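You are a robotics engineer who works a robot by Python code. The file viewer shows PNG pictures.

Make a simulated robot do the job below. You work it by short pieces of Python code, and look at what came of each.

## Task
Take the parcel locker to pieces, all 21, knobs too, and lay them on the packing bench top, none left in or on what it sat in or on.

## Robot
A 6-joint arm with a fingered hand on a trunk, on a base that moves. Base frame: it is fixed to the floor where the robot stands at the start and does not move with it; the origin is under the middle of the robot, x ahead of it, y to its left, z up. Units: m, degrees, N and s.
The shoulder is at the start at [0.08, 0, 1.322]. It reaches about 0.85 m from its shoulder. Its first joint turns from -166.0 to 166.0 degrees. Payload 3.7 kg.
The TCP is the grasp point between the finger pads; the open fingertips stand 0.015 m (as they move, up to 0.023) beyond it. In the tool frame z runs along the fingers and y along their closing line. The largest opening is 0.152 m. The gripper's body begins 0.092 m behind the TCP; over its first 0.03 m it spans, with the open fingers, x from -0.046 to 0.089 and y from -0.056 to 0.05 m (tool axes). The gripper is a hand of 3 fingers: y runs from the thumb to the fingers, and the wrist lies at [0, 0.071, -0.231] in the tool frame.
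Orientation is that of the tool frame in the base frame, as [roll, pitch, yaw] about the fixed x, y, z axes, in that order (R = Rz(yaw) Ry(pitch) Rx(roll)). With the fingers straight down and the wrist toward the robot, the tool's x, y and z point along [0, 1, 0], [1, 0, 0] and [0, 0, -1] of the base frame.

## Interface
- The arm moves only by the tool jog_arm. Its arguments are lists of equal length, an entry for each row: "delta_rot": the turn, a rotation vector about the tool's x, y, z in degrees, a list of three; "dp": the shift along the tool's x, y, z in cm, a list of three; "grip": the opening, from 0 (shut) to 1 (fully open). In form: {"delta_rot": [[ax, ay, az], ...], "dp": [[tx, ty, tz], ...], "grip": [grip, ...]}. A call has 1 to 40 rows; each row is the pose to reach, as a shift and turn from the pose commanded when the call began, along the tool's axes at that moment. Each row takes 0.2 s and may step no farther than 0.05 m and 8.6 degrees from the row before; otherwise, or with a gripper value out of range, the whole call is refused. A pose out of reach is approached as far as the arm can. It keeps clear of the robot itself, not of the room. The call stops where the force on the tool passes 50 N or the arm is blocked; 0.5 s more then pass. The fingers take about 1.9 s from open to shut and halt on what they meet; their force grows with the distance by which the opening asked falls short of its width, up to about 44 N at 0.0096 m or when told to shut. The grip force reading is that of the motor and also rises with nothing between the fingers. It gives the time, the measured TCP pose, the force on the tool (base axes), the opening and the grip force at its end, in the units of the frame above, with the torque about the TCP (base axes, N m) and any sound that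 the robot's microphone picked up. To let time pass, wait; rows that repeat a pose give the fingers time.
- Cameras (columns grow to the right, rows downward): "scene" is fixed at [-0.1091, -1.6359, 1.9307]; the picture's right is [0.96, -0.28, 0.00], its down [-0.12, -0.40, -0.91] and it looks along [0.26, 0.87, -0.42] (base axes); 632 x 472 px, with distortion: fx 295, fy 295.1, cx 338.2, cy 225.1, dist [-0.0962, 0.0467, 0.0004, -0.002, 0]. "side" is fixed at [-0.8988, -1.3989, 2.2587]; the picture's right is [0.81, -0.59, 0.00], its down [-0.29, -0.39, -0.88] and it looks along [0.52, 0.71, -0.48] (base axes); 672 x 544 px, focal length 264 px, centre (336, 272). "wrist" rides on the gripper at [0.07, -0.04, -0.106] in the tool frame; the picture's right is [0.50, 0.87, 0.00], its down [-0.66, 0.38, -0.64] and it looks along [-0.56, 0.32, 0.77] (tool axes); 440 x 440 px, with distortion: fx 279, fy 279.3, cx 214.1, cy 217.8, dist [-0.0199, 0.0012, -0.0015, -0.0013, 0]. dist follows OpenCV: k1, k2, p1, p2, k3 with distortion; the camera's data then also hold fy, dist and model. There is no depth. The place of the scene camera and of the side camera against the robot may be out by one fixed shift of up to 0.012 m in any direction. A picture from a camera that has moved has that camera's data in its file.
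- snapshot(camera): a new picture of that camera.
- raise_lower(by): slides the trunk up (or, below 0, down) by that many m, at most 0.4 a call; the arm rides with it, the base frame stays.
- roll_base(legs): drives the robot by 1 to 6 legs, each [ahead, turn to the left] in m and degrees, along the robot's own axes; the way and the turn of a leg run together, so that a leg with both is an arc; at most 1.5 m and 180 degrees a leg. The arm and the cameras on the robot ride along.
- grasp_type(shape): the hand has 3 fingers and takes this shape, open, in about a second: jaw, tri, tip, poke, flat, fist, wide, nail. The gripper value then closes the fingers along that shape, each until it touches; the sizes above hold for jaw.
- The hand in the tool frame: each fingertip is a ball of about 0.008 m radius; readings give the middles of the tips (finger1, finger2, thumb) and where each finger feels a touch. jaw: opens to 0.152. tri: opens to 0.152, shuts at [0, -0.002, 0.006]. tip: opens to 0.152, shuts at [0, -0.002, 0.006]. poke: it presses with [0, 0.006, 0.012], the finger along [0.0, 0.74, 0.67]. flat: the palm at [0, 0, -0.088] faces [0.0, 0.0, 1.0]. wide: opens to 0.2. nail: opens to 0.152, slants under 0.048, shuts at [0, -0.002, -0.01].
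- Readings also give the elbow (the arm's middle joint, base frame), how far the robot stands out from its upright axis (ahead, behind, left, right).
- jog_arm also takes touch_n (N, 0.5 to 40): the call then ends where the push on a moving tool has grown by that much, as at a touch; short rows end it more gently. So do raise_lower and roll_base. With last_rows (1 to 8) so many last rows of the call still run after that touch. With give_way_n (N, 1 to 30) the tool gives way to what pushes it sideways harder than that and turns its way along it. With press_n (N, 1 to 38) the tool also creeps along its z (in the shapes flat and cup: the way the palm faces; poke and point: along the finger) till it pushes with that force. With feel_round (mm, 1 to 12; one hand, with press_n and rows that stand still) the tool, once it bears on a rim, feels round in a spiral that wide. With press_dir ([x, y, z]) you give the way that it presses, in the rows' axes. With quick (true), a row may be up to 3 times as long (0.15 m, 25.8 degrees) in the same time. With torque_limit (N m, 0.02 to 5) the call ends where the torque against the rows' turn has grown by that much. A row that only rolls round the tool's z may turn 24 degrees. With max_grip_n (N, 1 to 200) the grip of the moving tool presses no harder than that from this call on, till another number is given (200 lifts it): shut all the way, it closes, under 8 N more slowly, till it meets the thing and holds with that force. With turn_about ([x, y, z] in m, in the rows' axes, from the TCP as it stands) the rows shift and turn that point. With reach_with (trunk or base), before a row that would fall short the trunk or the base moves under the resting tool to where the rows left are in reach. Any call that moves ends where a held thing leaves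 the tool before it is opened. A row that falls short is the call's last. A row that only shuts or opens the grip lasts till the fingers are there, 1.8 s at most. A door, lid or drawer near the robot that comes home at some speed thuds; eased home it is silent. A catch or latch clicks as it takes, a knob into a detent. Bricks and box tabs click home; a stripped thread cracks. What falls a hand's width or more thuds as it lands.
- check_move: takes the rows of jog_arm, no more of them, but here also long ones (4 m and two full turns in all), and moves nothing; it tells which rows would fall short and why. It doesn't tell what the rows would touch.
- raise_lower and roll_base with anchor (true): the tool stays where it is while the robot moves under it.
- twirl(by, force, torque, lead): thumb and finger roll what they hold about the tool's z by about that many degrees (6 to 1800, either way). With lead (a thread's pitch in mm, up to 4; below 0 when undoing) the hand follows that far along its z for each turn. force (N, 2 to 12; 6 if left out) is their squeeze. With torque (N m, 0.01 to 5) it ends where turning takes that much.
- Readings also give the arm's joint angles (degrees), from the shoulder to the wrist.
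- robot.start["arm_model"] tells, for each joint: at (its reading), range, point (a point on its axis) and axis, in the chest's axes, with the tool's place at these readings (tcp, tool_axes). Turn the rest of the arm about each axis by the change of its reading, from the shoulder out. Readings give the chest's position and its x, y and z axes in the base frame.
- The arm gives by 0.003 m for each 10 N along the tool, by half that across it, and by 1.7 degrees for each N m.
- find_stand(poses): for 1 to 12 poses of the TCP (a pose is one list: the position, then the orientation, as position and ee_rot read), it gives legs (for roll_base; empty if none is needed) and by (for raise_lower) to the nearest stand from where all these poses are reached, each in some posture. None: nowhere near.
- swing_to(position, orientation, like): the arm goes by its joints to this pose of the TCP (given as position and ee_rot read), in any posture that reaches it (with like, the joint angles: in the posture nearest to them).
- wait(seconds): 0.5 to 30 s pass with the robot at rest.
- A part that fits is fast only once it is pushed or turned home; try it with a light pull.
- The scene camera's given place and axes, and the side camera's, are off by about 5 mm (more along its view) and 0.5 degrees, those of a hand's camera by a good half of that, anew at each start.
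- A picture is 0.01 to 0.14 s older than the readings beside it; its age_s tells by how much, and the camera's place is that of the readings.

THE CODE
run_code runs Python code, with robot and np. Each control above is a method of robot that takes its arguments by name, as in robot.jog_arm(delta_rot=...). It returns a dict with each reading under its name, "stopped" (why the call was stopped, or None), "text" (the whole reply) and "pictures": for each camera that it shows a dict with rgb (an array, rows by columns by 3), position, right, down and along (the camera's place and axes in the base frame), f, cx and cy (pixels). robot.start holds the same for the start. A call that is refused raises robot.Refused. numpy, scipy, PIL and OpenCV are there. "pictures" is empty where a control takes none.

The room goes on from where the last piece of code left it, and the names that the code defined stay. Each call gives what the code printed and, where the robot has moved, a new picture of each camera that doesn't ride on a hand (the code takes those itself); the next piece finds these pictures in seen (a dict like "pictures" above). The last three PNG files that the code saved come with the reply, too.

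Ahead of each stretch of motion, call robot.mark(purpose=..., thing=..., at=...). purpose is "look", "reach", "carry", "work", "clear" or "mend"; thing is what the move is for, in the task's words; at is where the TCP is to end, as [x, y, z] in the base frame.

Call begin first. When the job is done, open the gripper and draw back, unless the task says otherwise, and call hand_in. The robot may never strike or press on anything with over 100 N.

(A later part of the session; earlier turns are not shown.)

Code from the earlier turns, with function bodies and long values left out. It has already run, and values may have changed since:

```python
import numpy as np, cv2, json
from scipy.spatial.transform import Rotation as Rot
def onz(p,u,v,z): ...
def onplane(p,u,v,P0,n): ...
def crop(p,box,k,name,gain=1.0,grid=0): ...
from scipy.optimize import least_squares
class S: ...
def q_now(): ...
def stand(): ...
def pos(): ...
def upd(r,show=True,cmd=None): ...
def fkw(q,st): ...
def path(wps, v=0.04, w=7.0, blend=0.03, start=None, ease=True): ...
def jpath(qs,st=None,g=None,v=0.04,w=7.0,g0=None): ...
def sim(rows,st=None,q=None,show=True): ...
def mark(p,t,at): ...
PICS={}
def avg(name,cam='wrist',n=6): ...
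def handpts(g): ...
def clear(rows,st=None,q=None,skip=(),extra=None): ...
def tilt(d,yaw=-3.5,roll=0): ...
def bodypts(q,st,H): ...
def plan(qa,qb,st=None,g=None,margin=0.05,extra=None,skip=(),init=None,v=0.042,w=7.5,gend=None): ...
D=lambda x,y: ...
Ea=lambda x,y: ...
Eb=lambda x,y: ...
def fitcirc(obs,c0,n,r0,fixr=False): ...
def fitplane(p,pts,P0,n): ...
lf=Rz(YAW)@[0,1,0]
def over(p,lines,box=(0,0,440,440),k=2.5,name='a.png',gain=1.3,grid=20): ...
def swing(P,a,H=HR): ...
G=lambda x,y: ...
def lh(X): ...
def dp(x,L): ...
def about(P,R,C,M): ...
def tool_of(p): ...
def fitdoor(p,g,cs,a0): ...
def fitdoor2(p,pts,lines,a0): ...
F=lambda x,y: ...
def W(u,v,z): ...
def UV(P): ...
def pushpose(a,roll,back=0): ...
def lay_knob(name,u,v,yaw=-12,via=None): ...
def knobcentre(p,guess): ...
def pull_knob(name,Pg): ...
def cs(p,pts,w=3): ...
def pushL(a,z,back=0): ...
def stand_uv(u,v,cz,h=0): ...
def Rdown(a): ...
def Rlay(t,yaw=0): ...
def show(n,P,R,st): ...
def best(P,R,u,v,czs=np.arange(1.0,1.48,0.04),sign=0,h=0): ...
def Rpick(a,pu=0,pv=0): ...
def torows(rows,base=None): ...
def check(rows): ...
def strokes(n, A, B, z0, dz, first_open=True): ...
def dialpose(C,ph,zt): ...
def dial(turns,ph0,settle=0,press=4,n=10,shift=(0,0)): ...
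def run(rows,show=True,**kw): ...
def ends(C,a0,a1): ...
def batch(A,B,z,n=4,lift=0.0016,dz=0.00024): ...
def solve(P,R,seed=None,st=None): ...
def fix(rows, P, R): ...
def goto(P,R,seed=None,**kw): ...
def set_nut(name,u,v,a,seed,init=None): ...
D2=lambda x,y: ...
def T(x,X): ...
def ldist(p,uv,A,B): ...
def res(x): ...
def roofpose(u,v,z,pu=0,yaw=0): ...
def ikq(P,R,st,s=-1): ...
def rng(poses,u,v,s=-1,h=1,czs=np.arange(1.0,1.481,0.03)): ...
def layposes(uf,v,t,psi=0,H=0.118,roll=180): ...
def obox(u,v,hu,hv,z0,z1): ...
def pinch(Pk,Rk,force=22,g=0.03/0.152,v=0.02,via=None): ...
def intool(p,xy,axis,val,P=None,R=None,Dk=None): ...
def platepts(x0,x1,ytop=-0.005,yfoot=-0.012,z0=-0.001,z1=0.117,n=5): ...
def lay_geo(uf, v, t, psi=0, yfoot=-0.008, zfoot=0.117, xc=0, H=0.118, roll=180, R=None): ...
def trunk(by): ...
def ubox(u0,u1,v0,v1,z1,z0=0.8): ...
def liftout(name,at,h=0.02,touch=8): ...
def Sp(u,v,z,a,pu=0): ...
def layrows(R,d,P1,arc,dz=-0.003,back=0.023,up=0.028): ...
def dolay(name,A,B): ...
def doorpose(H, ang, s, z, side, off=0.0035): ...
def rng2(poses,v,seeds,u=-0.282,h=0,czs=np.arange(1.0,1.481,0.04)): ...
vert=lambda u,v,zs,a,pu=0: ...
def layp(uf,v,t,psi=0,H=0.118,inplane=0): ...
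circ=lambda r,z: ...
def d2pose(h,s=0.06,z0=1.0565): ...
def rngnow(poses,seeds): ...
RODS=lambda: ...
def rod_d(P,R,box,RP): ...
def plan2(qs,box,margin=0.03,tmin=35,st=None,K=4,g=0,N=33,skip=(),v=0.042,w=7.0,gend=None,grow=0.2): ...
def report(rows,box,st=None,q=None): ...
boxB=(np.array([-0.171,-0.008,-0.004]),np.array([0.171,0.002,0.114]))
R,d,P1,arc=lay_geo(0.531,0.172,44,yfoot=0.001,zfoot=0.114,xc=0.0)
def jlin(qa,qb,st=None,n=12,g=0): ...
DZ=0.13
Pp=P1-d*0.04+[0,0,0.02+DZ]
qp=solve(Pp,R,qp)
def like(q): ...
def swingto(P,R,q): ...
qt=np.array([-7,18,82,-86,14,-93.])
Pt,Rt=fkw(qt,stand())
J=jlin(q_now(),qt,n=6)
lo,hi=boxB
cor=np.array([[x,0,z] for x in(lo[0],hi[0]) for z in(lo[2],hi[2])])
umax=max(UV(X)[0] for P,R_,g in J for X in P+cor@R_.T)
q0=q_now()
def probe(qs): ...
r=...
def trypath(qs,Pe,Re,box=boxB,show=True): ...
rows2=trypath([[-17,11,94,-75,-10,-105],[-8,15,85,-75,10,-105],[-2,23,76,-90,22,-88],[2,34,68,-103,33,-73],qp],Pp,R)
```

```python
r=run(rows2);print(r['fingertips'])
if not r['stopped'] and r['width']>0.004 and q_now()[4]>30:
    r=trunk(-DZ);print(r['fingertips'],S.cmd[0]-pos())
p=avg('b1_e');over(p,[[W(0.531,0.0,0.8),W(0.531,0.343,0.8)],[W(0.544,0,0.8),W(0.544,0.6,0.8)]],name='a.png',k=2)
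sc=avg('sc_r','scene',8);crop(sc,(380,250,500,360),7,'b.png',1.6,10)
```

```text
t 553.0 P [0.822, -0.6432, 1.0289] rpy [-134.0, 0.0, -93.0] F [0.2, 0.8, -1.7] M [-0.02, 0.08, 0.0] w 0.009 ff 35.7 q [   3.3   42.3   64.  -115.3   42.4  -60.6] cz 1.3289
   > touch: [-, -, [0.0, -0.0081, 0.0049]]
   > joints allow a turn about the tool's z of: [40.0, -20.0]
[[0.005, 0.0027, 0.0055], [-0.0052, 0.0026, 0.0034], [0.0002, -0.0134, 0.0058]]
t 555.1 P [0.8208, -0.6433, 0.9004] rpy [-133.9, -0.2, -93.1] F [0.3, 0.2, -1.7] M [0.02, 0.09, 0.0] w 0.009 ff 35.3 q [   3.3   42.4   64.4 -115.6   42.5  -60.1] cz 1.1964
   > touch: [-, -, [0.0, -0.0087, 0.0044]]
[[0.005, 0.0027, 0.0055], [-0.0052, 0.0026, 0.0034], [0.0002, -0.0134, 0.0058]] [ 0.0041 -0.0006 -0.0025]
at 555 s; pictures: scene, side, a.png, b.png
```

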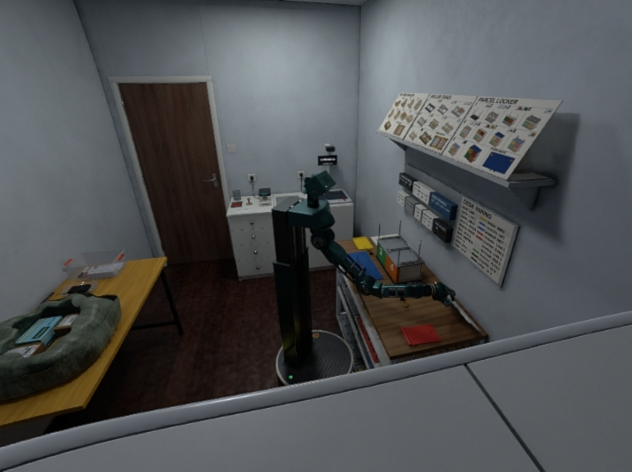

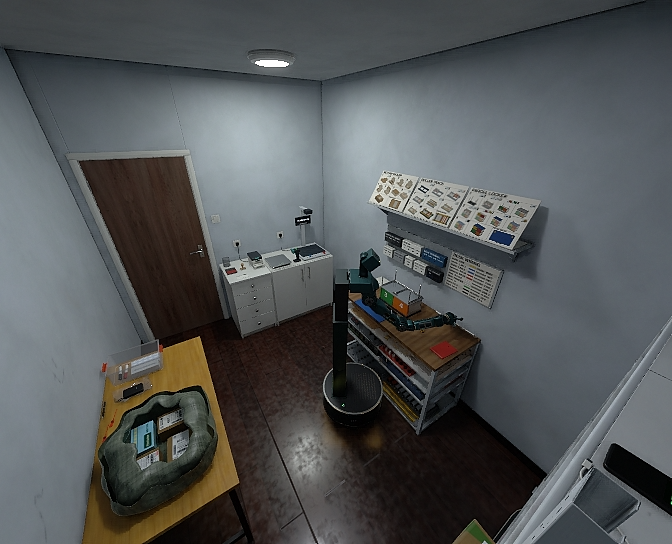

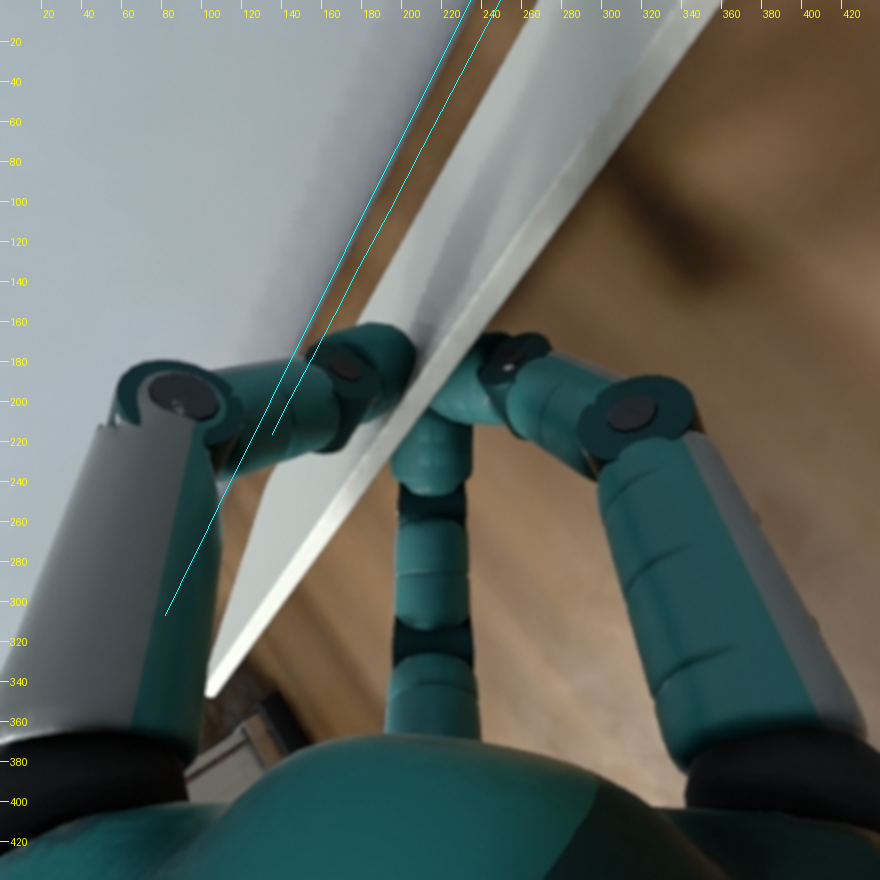

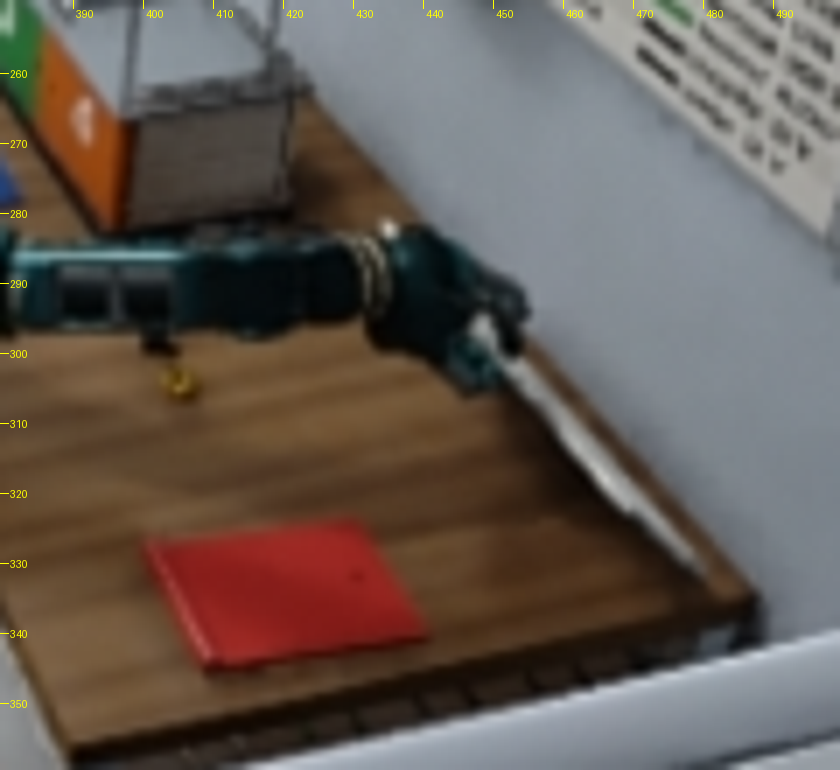

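```python
print([intool(PICS['b1_e'],xy,2,0.114) for xy in((540,2),(357,322),(272,476))])
R,d,P1,arc=lay_geo(0.534,0.165,44,yfoot=0.0,zfoot=0.114,xc=0.0)
A,B=layrows(R,d,P1,arc,dz=-0.0015)
r=dolay('upper back wall',A,B)
p=avg('b1_f');over(p,[[W(0.544,0,0.8),W(0.544,0.6,0.8)]],name='a.png',k=2)
sc=avg('sc_r','scene',8);crop(sc,(380,250,500,360),7,'b.png',1.6,10)
```

```text
[array([ 0.0808, -0.0079,  0.114 ]), array([-0.0494, -0.0097,  0.114 ]), array([-0.1577, -0.0101,  0.114 ])]
rows 15 maxerr 0.0001 maxstep [ 1.  5. 11.  8.  2. 10.] margin [159.  68.  27.  52.  14.  71.] end [   5.   40.   58. -105.   41.  -73.]
  clearance {'bench': (0.002, 0), 'wall': (0.074, 6), 'door2': (0.049, 9)}
t 558.0 P [0.8392, -0.6506, 0.823] rpy [-133.9, 0.0, -93.5] F [-0.1, -0.1, -1.4] M [-0.03, -0.01, 0.0] w 0.0275 ff 0.0 q [  2.7  48.1  36.1 -88.8  36.6 -94.4] cz 1.1964
   > touch: [[0.0194, 0.0051, 0.0013], -, -]
   > joints allow a turn about the tool's z of: [20.0, -10.0]
t 559.6 P [0.8018, -0.6486, 0.8517] rpy [-134.0, 0.0, -93.6] F [-0.2, -0.2, 0.4] M [-0.02, -0.04, -0.02] w 0.0271 ff 0.0 q [   5.2   38.7   61.  -107.5   41.4  -70.5] cz 1.1964
   > joints allow a turn about the tool's z of: [30.0, -20.0]
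at 560 s; pictures: scene, side, a.png, b.png
```

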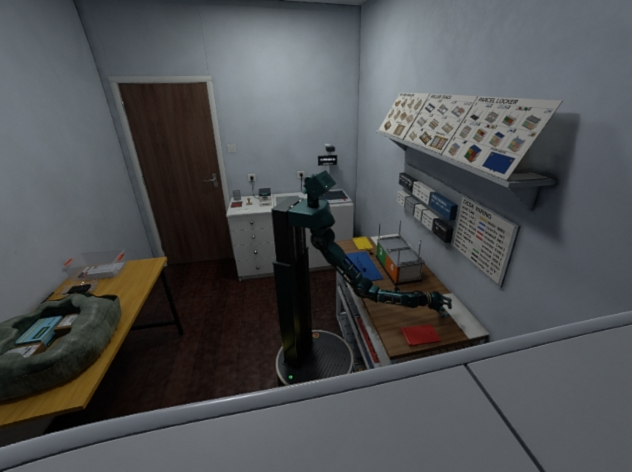

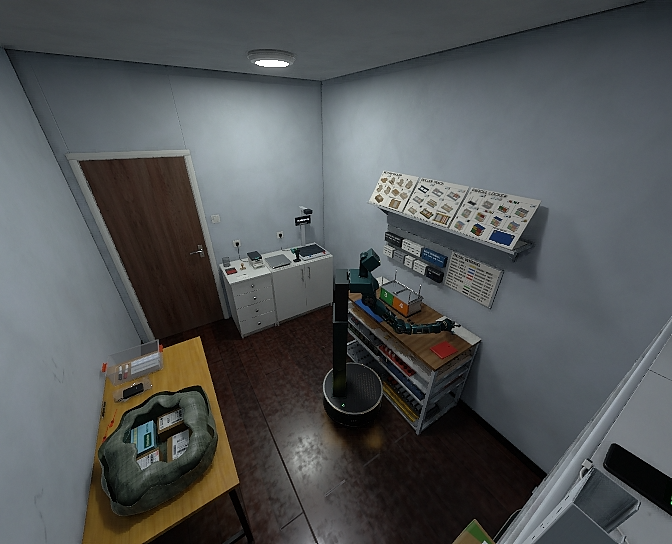

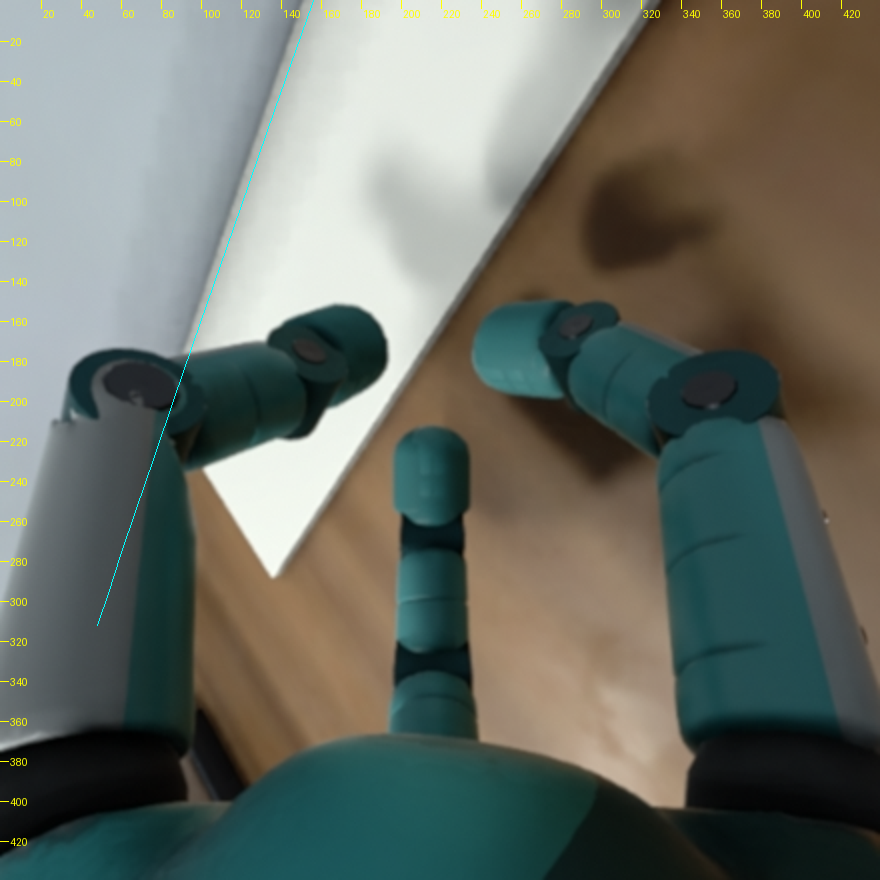

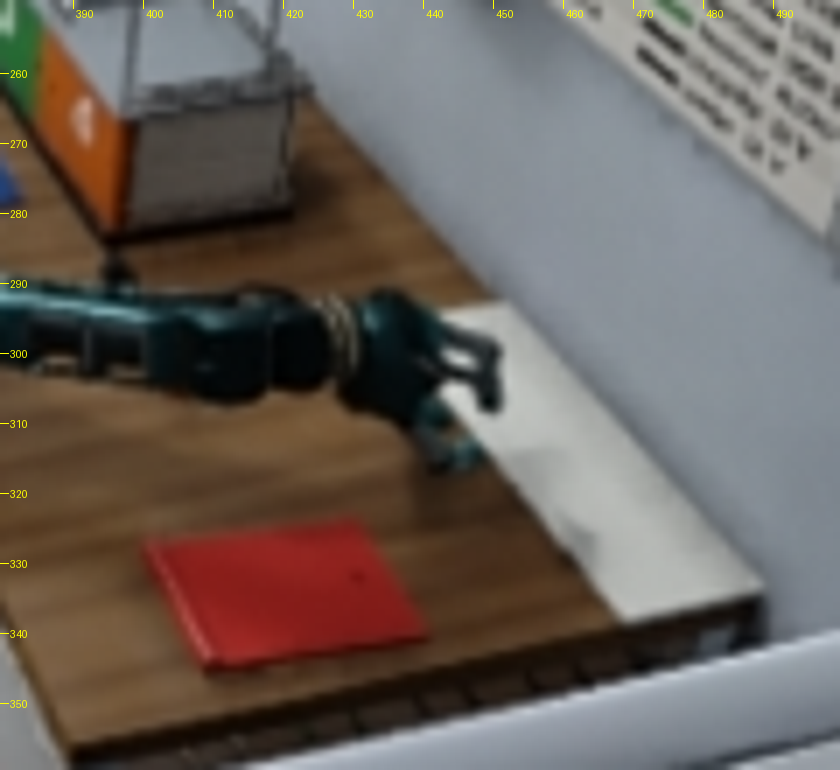

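```python
p=PICS['b1_f']
for xy in((272,578),(648,2),(303,2)):print(np.round(UV(onz(p,*D2(*xy),0.805)),4))
crop(PICS['b1_b'],(250,110,390,210),7,'a.png',1.2,10)
crop(PICS['d2_b'],(45,80,205,180),6,'b.png',1.3,10)
crop(PICS['d2_a'],(5,60,185,170),6,'c.png',1.3,10)
```

```text
[0.4245 0.3331 0.805 ]
[0.4239 0.074  0.805 ]
[0.5423 0.1246 0.805 ]
at 560 s; pictures: a.png, b.png, c.png
```

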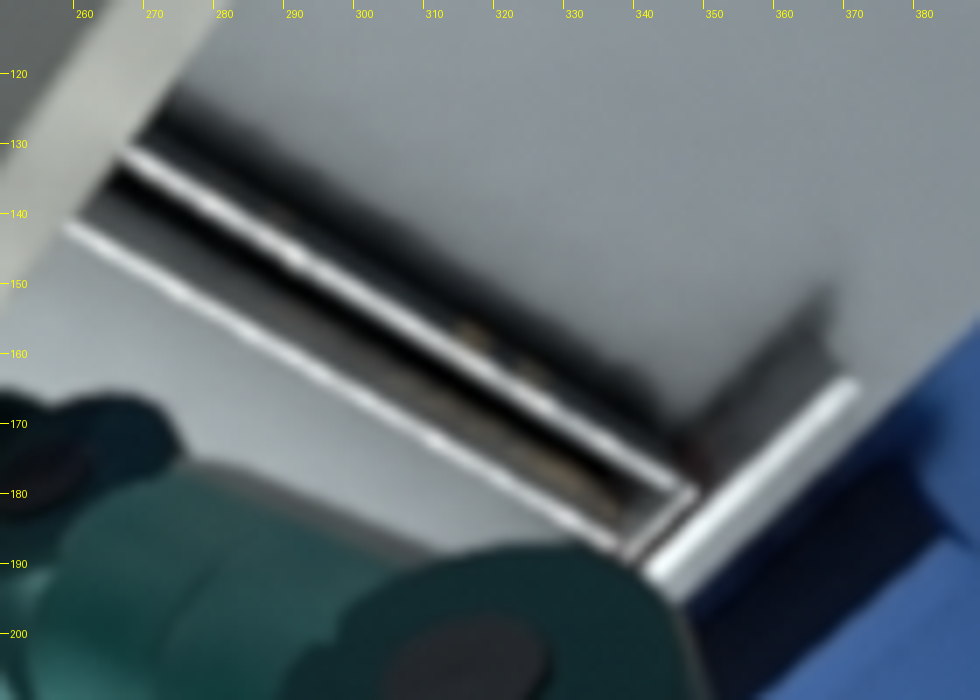

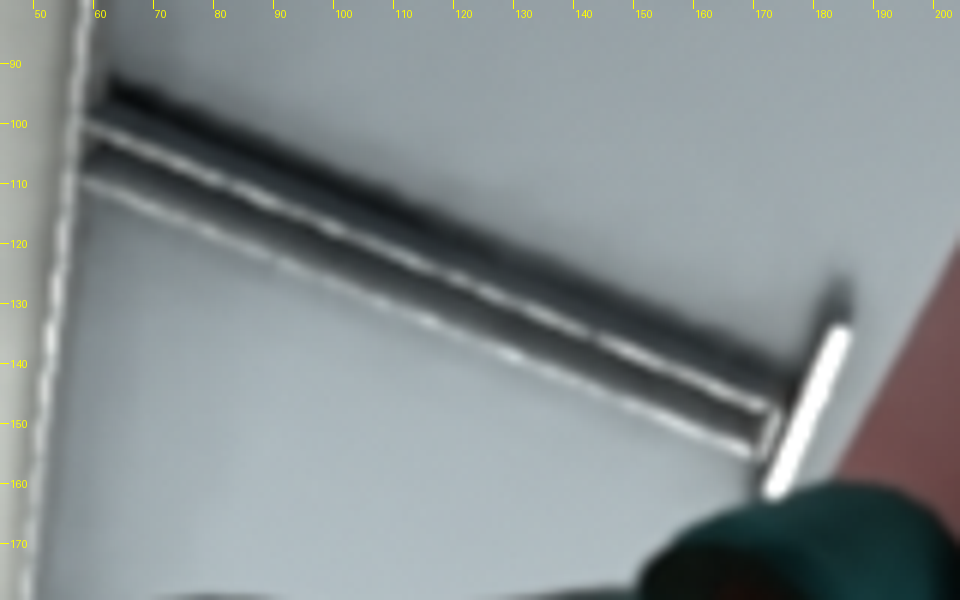

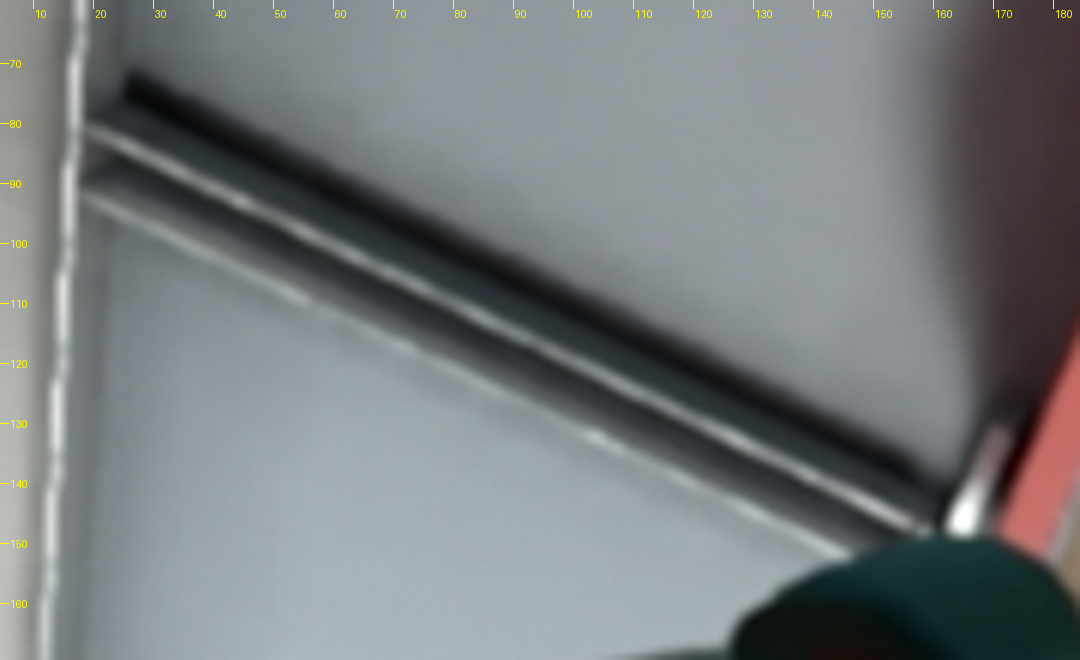

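```python
def cp(box,k): return lambda x,y:(box[0]+x/k-.5,box[1]+y/k-.5)
c1=cp((250,110),7);c2_=cp((45,80),6);c3=cp((5,60),6);c4=cp((330,80),7);c5=cp((270,70),5)
def lineu(obs):
    def res(x): return [ldist(PICS[n],uv,W(0.2,x[0],x[1]),W(0.5,x[0],x[1])) for n,uv in obs]
    f=least_squares(res,[0.67,0.96]);return f.x.round(4),f.fun.round(1)
near=[('b1_b',c1(130,152)),('b1_b',c1(690,492)),('d2_b',c2_(90,124)),('d2_b',c2_(765,408)),('d2_a',c3(95,130)),('d2_a',c3(905,518)),('s3_b',c4(140,803)),('s3_b',c4(612,372)),('s3_a',c5(435,497)),('s3_a',c5(630,325))]
far=[('b1_b',c1(72,228)),('b1_b',c1(620,550)),('d2_b',c2_(88,180)),('d2_b',c2_(745,452)),('d2_a',c3(88,195)),('d2_a',c3(840,552)),('s3_b',c4(235,803)),('s3_b',c4(660,427)),('s3_a',c5(490,508)),('s3_a',c5(672,357))]
base=[('b1_b',c1(180,98)),('b1_b',c1(640,385)),('d2_b',c2_(115,78)),('d2_b',c2_(740,350)),('d2_a',c3(135,72)),('d2_a',c3(905,460)),('s3_b',c4(80,745)),('s3_b',c4(560,322))]
for nm,o in(('near',near),('far',far),('base',base)):print(nm,lineu(o))
for nm,o in(('near',near),('far',far),('base',base)):
    for z in((0.948,) if nm=='base' else (0.96,0.965)):print(nm,z,[round(float(UV(onz(PICS[n],*uv,z))[1]),4) for n,uv in o])
print([np.round(UV(PICS[n]['position']),3) for n in('b1_b','d2_b','d2_a','s3_b','s3_a')])
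```

```text
near (array([0.6652, 0.9589]), array([ 0.7,  0.5, -0.2, -0.6, -1.1, -1.1,  0.4,  0.1, -0. ,  0.9]))
far (array([0.6769, 0.9593]), array([ 0.7,  0.3, -0.1, -0.6, -0.7, -1.1,  0.4,  0.1,  0.2,  0.5]))
base (array([0.6581, 0.9516]), array([ 0.4,  0.4,  0.2, -0.7,  0.1, -1.4,  2. , -1.1]))
near 0.96 [0.6643, 0.6644, 0.665, 0.6656, 0.6662, 0.666, 0.6636, 0.6641, 0.6644, 0.6629]
near 0.965 [0.663, 0.6631, 0.6624, 0.663, 0.6635, 0.6633, 0.6592, 0.6597, 0.6603, 0.6588]
far 0.96 [0.676, 0.6763, 0.6766, 0.6775, 0.6776, 0.6781, 0.6756, 0.676, 0.6761, 0.6756]
far 0.965 [0.6744, 0.6748, 0.6739, 0.6747, 0.6747, 0.6752, 0.671, 0.6714, 0.6717, 0.6712]
base 0.948 [0.6586, 0.6586, 0.6596, 0.661, 0.6597, 0.6617, 0.6581, 0.6628]
[array([0.444, 0.603, 1.191]), array([0.277, 0.492, 1.298]), array([0.243, 0.517, 1.238]), array([0.261, 0.462, 1.189]), array([0.257, 0.458, 1.21 ])]
at 560 s; pictures: none, as the robot has not moved
```

```python
x,y,h,_=stand()
for cz in(1.196,1.26,1.32):print('pick',cz,[ikq(W(0.331,0.6695,z),Rdown(150),(x,y,h,cz)) for z in(0.962,1.0,1.12)])
for cz in(1.36,1.42,1.478):
    print(cz)
    for u,v,z,a,pu in((0.331,0.6695,1.122,150,0),(0.25,0.55,1.122,150,0),(0.25,0.55,1.122,150,8),(0.2,0.45,1.12,145,0),(0.2,0.45,1.12,145,10),(0.13,0.40,1.10,145,0),(0.13,0.40,1.10,145,15),(0.25,0.30,1.10,135,0),(0.12,0.33,1.0,140,0),(0.10,0.39,0.95,148,0),(0.093,0.395,0.82,150,0)):
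        print('  ',(u,v,z,a,pu),ikq(W(u,v,z),Rpick(a,pu),(x,y,h,cz)))
```

```text
pick 1.196 [[-58, 59, 70, -32, -101, -141], [-58, 64, 70, -32, -104, -143], [-58, 80, 61, -34, -110, -147]]
pick 1.26 [[-58, 53, 68, -31, -95, -137], [-58, 57, 70, -32, -99, -139], [-58, 71, 67, -33, -108, -145]]
pick 1.32 [[-58, 49, 64, -31, -87, -132], [-58, 52, 67, -31, -92, -135], [-58, 63, 70, -32, -104, -143]]
1.36
   (0.331, 0.6695, 1.122, 150, 0) [-58, 59, 70, -32, -101, -141]
   (0.25, 0.55, 1.122, 150, 0) x0.008[-47, 44, 107, -29, -115, -158]
   (0.25, 0.55, 1.122, 150, 8) [-48, 40, 115, -31, -112, -157]
   (0.2, 0.45, 1.12, 145, 0) x0.050[-34, 39, 122, -26, -115, -167]
   (0.2, 0.45, 1.12, 145, 10) x0.014[-34, 34, 130, -25, -115, -164]
   (0.13, 0.4, 1.1, 145, 0) x0.090[-25, 32, 137, -21, -115, -172]
   (0.13, 0.4, 1.1, 145, 15) x0.011[-22, 22, 147, -14, -115, -166]
   (0.25, 0.3, 1.1, 135, 0) [-16, 44, 100, -18, -107, -164]
   (0.12, 0.33, 1.0, 140, 0) [-12, 16, 128, -12, -105, -169]
   (0.1, 0.39, 0.95, 148, 0) [-21, 4, 131, -12, -96, -167]
   (0.093, 0.395, 0.82, 150, 0) [-21, -6, 111, -12, -67, -162]
1.42
   (0.331, 0.6695, 1.122, 150, 0) [-58, 53, 68, -31, -95, -137]
   (0.25, 0.55, 1.122, 150, 0) [-47, 37, 105, -28, -108, -154]
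   (0.25, 0.55, 1.122, 150, 8) [-48, 32, 113, -29, -103, -152]
   (0.2, 0.45, 1.12, 145, 0) [-34, 30, 120, -24, -113, -162]
   (0.2, 0.45, 1.12, 145, 10) [-34, 24, 128, -23, -106, -158]
   (0.13, 0.4, 1.1, 145, 0) x0.003[-24, 20, 134, -18, -115, -168]
   (0.13, 0.4, 1.1, 145, 15) [-22, 10, 144, -13, -101, -162]
   (0.25, 0.3, 1.1, 135, 0) [-16, 37, 98, -17, -98, -161]
   (0.12, 0.33, 1.0, 140, 0) [-12, 9, 122, -12, -92, -166]
   (0.1, 0.39, 0.95, 148, 0) [-21, -2, 122, -12, -82, -164]
   (0.093, 0.395, 0.82, 150, 0) [-21, -6, 98, -13, -54, -159]
1.478
   (0.331, 0.6695, 1.122, 150, 0) [-58, 49, 64, -31, -87, -132]
   (0.25, 0.55, 1.122, 150, 0) [-47, 31, 102, -26, -100, -149]
   (0.25, 0.55, 1.122, 150, 8) [-48, 25, 109, -28, -94, -147]
   (0.2, 0.45, 1.12, 145, 0) [-34, 23, 116, -22, -103, -157]
   (0.2, 0.45, 1.12, 145, 10) [-34, 16, 124, -22, -95, -154]
   (0.13, 0.4, 1.1, 145, 0) [-24, 12, 129, -16, -103, -164]
   (0.13, 0.4, 1.1, 145, 15) [-22, 1, 137, -13, -86, -159]
   (0.25, 0.3, 1.1, 135, 0) [-16, 32, 94, -17, -89, -159]
   (0.12, 0.33, 1.0, 140, 0) [-12, 4, 113, -12, -79, -164]
   (0.1, 0.39, 0.95, 148, 0) [-21, -4, 112, -13, -70, -161]
   (0.093, 0.395, 0.82, 150, 0) [-21, -4, 83, -16, -41, -155]
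at 560 s; pictures: none, as the robot has not moved
```

```python
def seg(qa,qb,n=8,**kw):
    st=kw.pop('st',None) or stand()
    rows=plan(qa,qb,st=st,**kw);Q,e=sim(rows,st,np.array(qa,float),show=False);return Q[1:]
DZ=0.10;st=stand()[:3]+(stand()[3]+DZ,)
Ph=W(0.331,0.6695,1.0);Rh=Rdown(150);qh=solve(Ph,Rh,[-58,54,67,-32,-95,-137],st)
via=[[-1,30,72,-90,22,-90],[-7,27,81,-76,10,-106],[-14,26,90,-76,-10,-106]]
Q2=seg([-21,27,97,-64,-30,-120],qh,st=st,margin=0.035,g=0.3,init=[0,15,0,0,0,0]+[0]*6)
qs=[q_now()]+via+[[-21,27,97,-64,-30,-120]]+list(Q2[1::2])[:-1]+[qh]
rows=jpath(qs,st=st,g=0.048/0.152,v=0.045,w=7.5)
Q=clear(rows,st=st)
for (P,R_,g),q in zip(rows,Q[1:]):print(np.round(UV(P),3),q.round())
```

```text
rows 20 maxerr 0.0002 maxstep [ 6.  4.  6. 10. 12. 12.] margin [106.  70.  49.  60.  18.  31.] end [ -58.   54.   68.  -31.  -95. -137.]
  clearance {'boxes': (0.059, 3), 'rodRL': (0.101, 4), 'rodRR': (0.034, 0), 'rodFR': (0.058, 12), 'lower': (0.027, 3)}
[0.39  0.174 0.957] [   4.   36.   63. -104.   37.  -75.]
[0.395 0.18  0.968] [  2.  33.  67. -97.  29. -82.]
[0.399 0.187 0.99 ] [ -1.  30.  72. -90.  22. -90.]
[0.403 0.2   1.025] [  -5.   28.   78.  -80.   15. -102.]
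[0.403 0.215 1.06 ] [  -9.   27.   84.  -77.    4. -105.]
[0.397 0.221 1.082] [ -13.   26.   89.  -77.   -7. -105.]
[0.387 0.228 1.104] [ -16.   26.   93.  -73.  -18. -110.]
[0.381 0.247 1.104] [ -21.   27.   97.  -64.  -30. -120.]
[0.391 0.288 1.109] [ -27.   30.   98.  -62.  -40. -124.]
[0.398 0.331 1.117] [ -32.   33.   98.  -60.  -49. -127.]
[0.399 0.375 1.126] [ -38.   37.   98.  -59.  -59. -130.]
[0.396 0.418 1.136] [ -42.   41.   98.  -58.  -68. -134.]
[0.39  0.462 1.142] [ -46.   46.   96.  -56.  -77. -137.]
[0.383 0.505 1.142] [ -50.   50.   94.  -54.  -84. -140.]
[0.375 0.545 1.132] [ -52.   52.   90.  -51.  -89. -141.]
[0.369 0.581 1.111] [ -54.   54.   86.  -47.  -93. -141.]
[0.361 0.611 1.083] [ -56.   54.   81.  -43.  -94. -140.]
[0.352 0.639 1.05 ] [ -57.   54.   76.  -38.  -95. -139.]
[0.338 0.662 1.015] [ -58.   54.   70.  -33.  -95. -138.]
[0.331 0.669 1.   ] [ -58.   54.   68.  -31.  -95. -137.]
at 560 s; pictures: none, as the robot has not moved
```

```python
mark('reach','middle floor',W(0.331,0.6695,0.962))
trunk(DZ)
qh=solve(Ph,Rh,qh);qs[0]=q_now();qs[-1]=qh
rows=fix(jpath(qs,g=0.048/0.152,v=0.045,w=7.5),Ph,Rh);clear(rows)
if check(rows):
    r=run(rows);print(r['fingertips'],S.cmd[0]-pos())
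    p=avg('m_a');over(p,[[W(0.259,v,0.9595),W(0.403,v,0.9595)] for v in(0.665,0.677)],name='a.png',k=2)
```

```text
t 561.3 P [0.8016, -0.6493, 0.951] rpy [-134.0, 0.0, -93.6] F [-0.1, 0.3, 0.1] M [0.01, 0.02, -0.02] w 0.0271 ff 0.0 q [   5.3   38.9   60.5 -107.1   41.3  -70.9] cz 1.2952
rows 20 maxerr 0.0002 maxstep [ 6.  4.  7. 10. 12. 12.] margin [106.  70.  50.  62.  18.  31.] end [ -58.   54.   69.  -31.  -95. -137.]
  clearance {'boxes': (0.057, 3), 'rodRL': (0.101, 4), 'rodRR': (0.032, 0), 'rodFR': (0.057, 12), 'lower': (0.027, 0)}
t 566.0 P [0.7728, -0.1405, 1.0022] rpy [-180.0, 0.1, -123.3] F [-0.2, 0.3, -0.4] M [0.02, 0.02, -0.02] w 0.0476 ff 0.1 q [ -58.5   53.    70.3  -31.6  -96.  -136.8] cz 1.2952
   > joints allow a turn about the tool's z of: [60.0, -40.0]
[[0.0279, 0.0158, 0.0054], [-0.0275, 0.0167, 0.0064], [0.0004, -0.0316, 0.0054]] [ 0.0022 -0.0022 -0.0022]
at 566 s; pictures: scene, side, a.png
```

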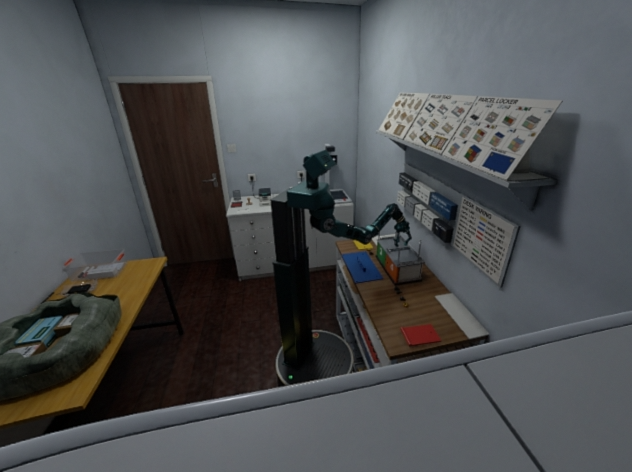

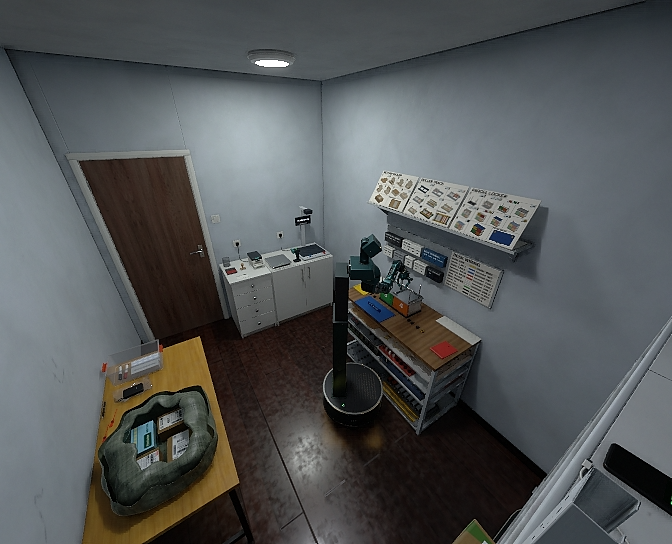

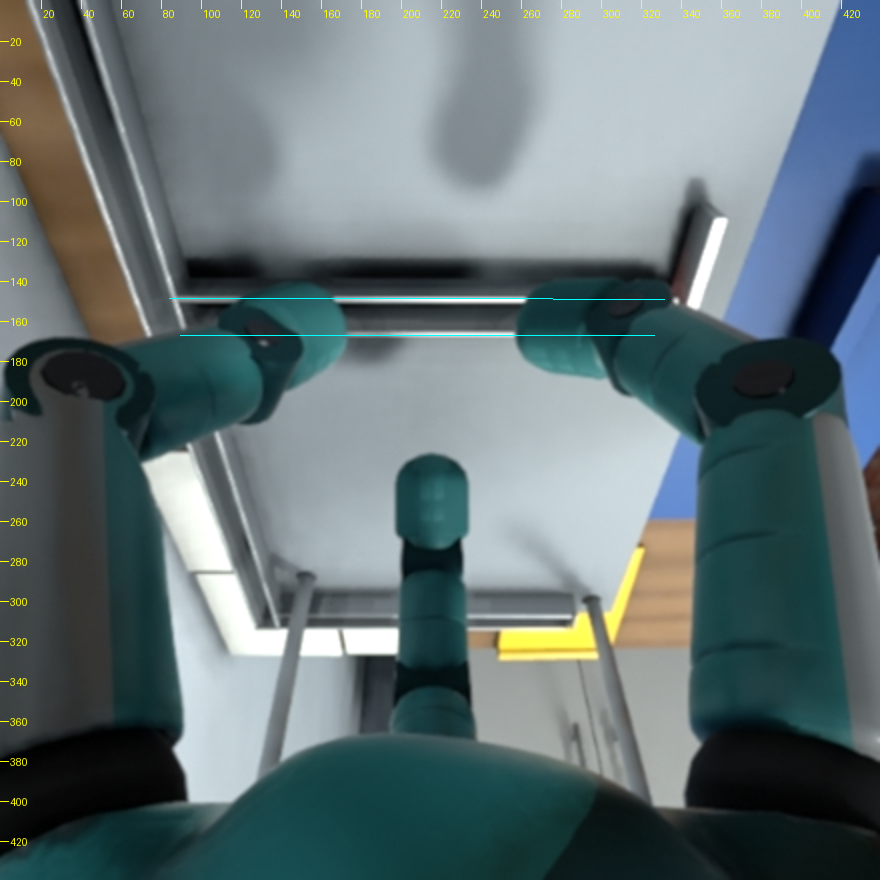

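```python
p=PICS['m_a']
b=onz(p,*D2(520,591),0.948);print(UV(b),UV(onplane(p,*D2(520,617),W(0,0.832,0),lf)),UV(onplane(p,*D2(520,625),W(0,0.844,0),lf)))
print([round(float(UV(onz(p,*D2(430,y_),z))[1]),4) for y_,z in((259,0.948),(278,0.948),(300,0.9595),(335,0.9595))])
crop(p,(220,280,310,330),10,'b.png',1.2,10)
err=S.cmd[0]-pos();Pk=W(0.331,0.6695,0.964)+np.r_[err[:2]*0.8,0];g=0.048/0.152
rows=path([(Pk+[0,0,0.005],Rh,g)],v=0.02)
r=run(rows,show=False)
r=run([(Pk+[0,0,z],Rh,g) for z in(0.002,0,-0.002,-0.004,-0.006,-0.008)],touch_n=3)
print(r['fingertips'],UV(pos()),S.cmd[0]-pos())
```

```text
[0.2827 0.8269 0.948 ] [0.2835 0.832  0.9593] [0.2819 0.844  0.9564]
[0.6579, 0.6639, 0.6654, 0.6769]
t 569.0 P [0.7744, -0.1438, 0.9623] rpy [-180.0, 0.1, -123.3] F [0.1, -0.3, 0.6] M [-0.01, -0.02, 0.0] w 0.0476 ff 0.1 q [ -58.1   50.2   67.   -31.2  -90.7 -133.9] cz 1.2951
   > touch: [[0.0278, 0.0153, 0.0157], -, -]
   > joints allow a turn about the tool's z of: [50.0, -40.0]
   > stopped in row 6: the force on the tool changed by as much as was asked; the commanded pose now lies on the row's line, as far along as the tool got
   STOPPED stopped in row 6: the force on the tool changed by as much as was asked; the commanded pose now lies on the row's line, as far along as the tool got
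[[0.0279, 0.0158, 0.0054], [-0.0275, 0.0167, 0.0064], [0.0004, -0.0316, 0.0054]] [0.3305 0.6683 0.9623] [0. 0. 0.]
at 569 s; pictures: scene, side, b.png
```

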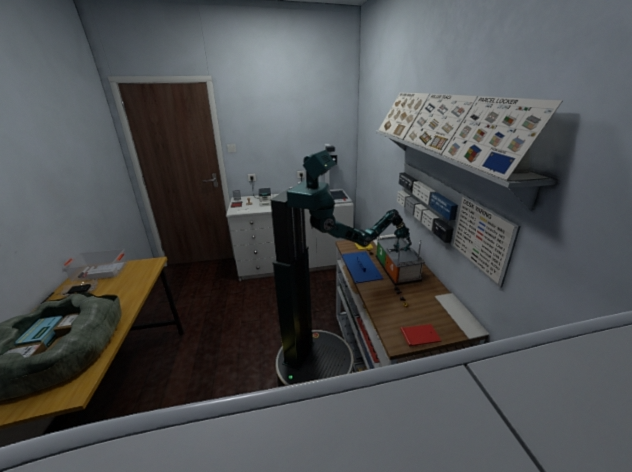

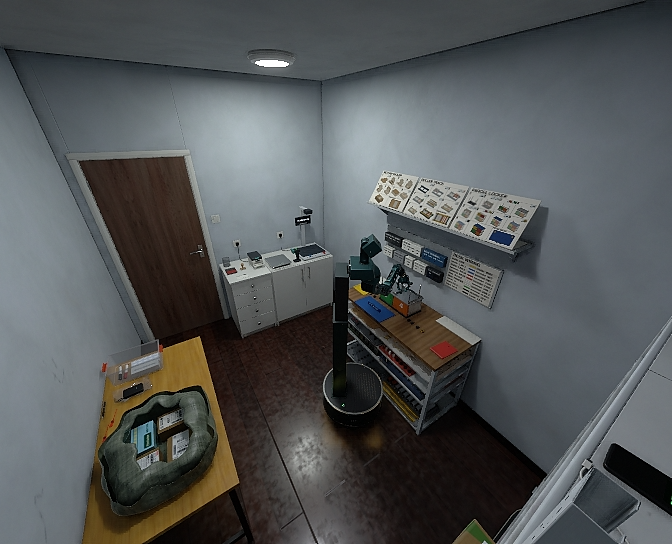

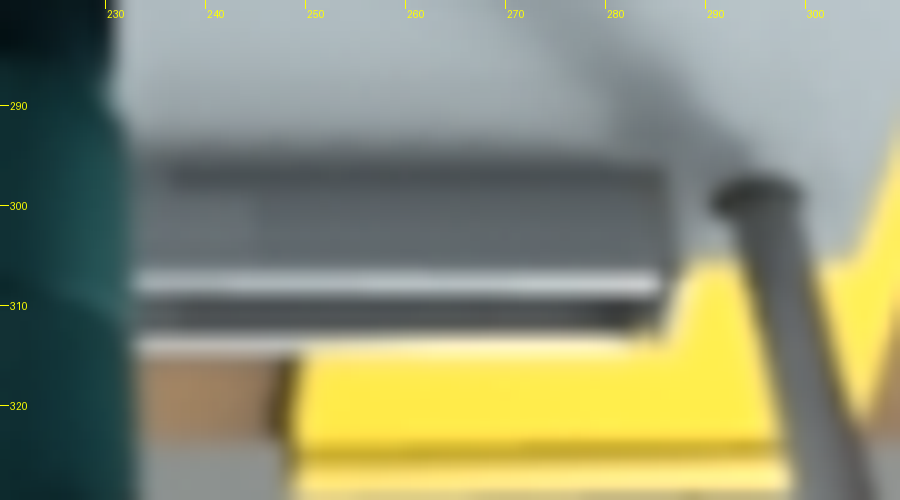

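```python
P0=S.cmd[0]+lf*0.0008;S.cmd=(S.cmd[0],S.cmd[1])
r=run([(P0,S.cmd[1],0)]*4,max_grip_n=26);print(r['fingertips'])
p=avg('m_b');crop(p,(120,120,320,300),5,'a.png',1.3,10)
```

```text
t 570.9 P [0.775, -0.1453, 0.9642] rpy [-179.6, 0.3, -123.6] F [3.0, -5.2, 4.5] M [-0.09, -0.11, -0.03] w 0.0073 ff 17.6 q [ -58.1   50.2   67.2  -31.6  -90.6 -133.9] cz 1.2963
   > mean force: [1.98, -3.09, 2.96]
   > touch: [-, [-0.0109, 0.0063, 0.0062], [-0.003, -0.0119, 0.0131]]
   > joints allow a turn about the tool's z of: [50.0, -40.0]
[[0.0175, 0.01, 0.0057], [-0.0173, 0.0094, 0.007], [0.0001, -0.0128, 0.0087]]
at 571 s; pictures: scene, side, a.png
```

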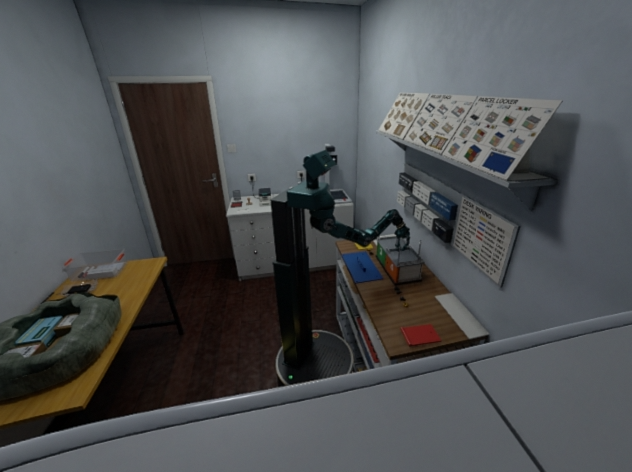

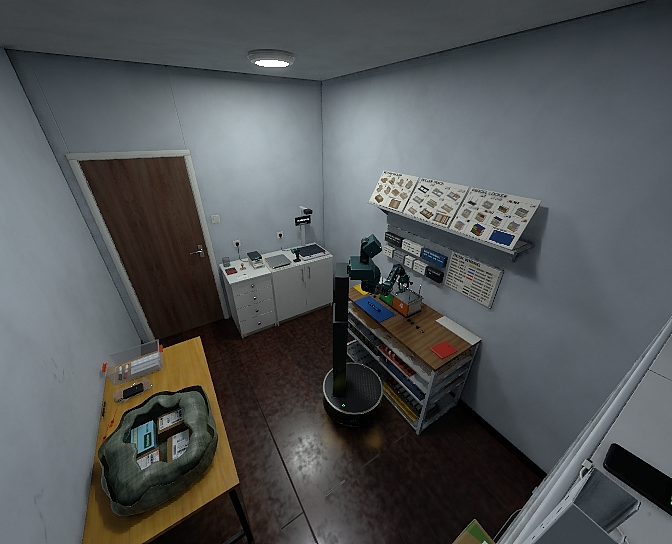

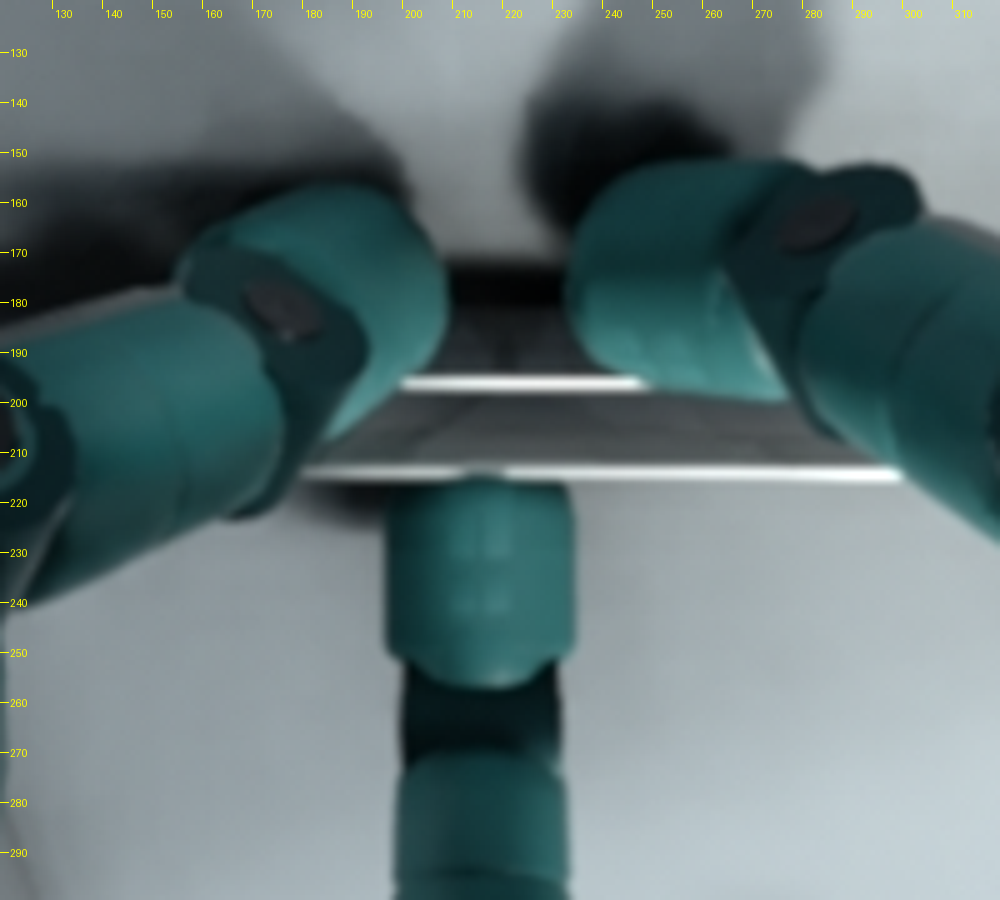

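```python
r=run([(S.cmd[0],S.cmd[1],0)]*3);print(r['fingertips'],UV(pos()),S.cmd[0]-pos())
p=avg('m_c');crop(p,(120,120,320,300),5,'a.png',1.3,10)
```

```text
t 571.6 P [0.7756, -0.1469, 0.962] rpy [-179.8, 0.2, -123.7] F [3.5, -9.2, 1.4] M [0.05, -0.01, -0.03] w 0.0098 ff 25.9 q [ -57.8   50.1   67.1  -31.3  -90.6 -134. ] cz 1.2959
   > mean force: [3.02, -7.44, 1.55]
   > touch: [[0.0016, 0.0062, 0.0073], [-0.0135, 0.0072, 0.0071], [-0.0036, -0.0032, 0.0051]]
   > joints allow a turn about the tool's z of: [50.0, -40.0]
[[0.0071, 0.0044, 0.0016], [-0.0173, 0.0094, 0.007], [0.0002, -0.0074, 0.0045]] [0.3319 0.6653 0.962 ] [-0.0012  0.0039  0.0003]
at 572 s; pictures: scene, side, a.png
```

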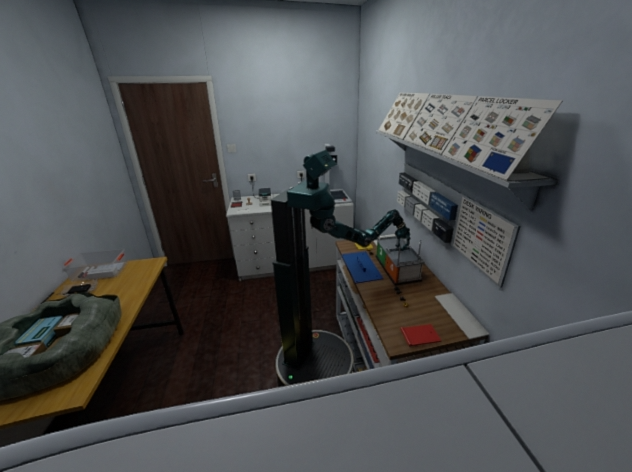

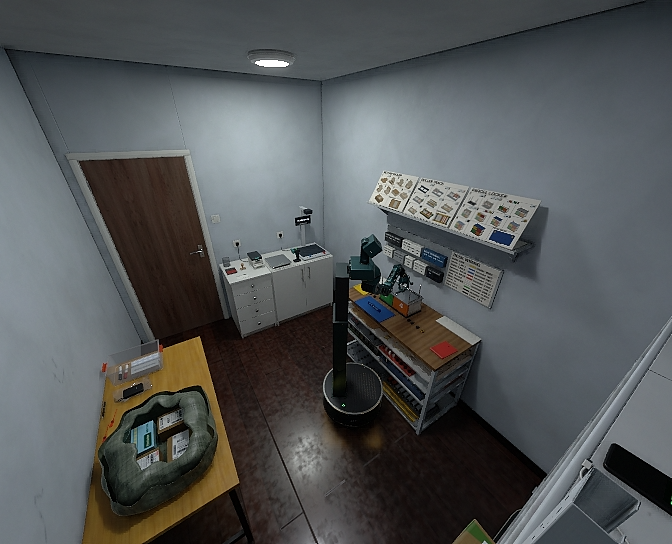

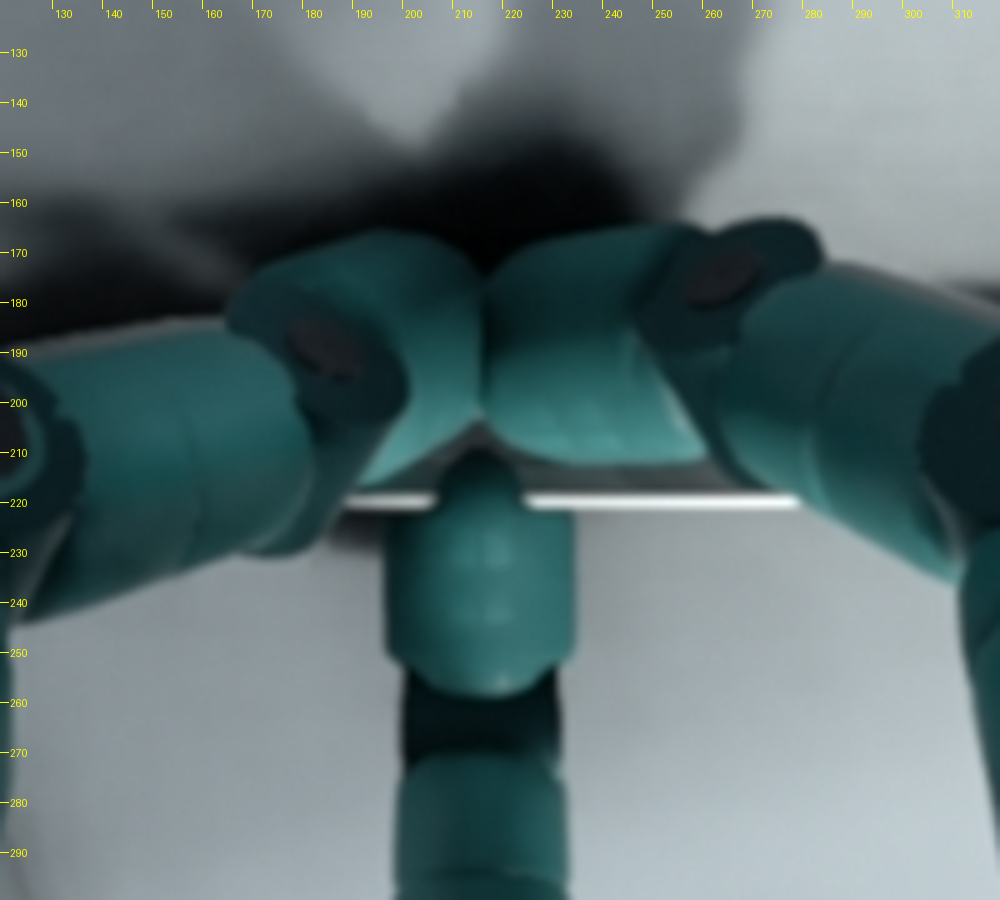

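```python
R0=S.cmd[1];P0=pos()+np.array([0.0003,-0.0006,0.0003])
mark('work','middle floor',P0+[0,0,0.165])
rows=[(P0,R0,0),(P0+[0,0,0.003],R0,0),(P0+[0,0,0.007],R0,0),(P0+[0,0,0.011],R0,0),(P0+[0,0,0.011],R0,0)]
r=run(rows);print(r['fingertips'],UV(pos()),S.cmd[0]-pos())
p=avg('m_d');over(p,[W(u,v,0.947+0.011) for u,v in((0.388,0.82),(0.2448,0.838))],name='a.png',k=2)
sc=avg('sc_r','scene',8);crop(sc,(365,215,435,290),12,'b.png',1.6,10)
```

```text
t 573.0 P [0.7768, -0.1496, 0.9703] rpy [179.9, 0.0, -123.3] F [-0.5, -2.5, -5.4] M [0.0, -0.02, -0.01] w 0.0097 ff 25.8 q [ -57.6   50.8   67.5  -31.   -91.5 -135. ] cz 1.2958
   > touch: [[0.0019, 0.0043, 0.0063], [-0.0128, 0.0073, 0.0068], [-0.0029, -0.0029, 0.0033]]
   > joints allow a turn about the tool's z of: [50.0, -40.0]
[[0.0056, 0.0041, 0.001], [-0.0173, 0.0094, 0.007], [0.0004, -0.0052, 0.0053]] [0.3332 0.6627 0.9703] [-0.0009  0.0021  0.003 ]
at 573 s; pictures: scene, side, a.png, b.png
```

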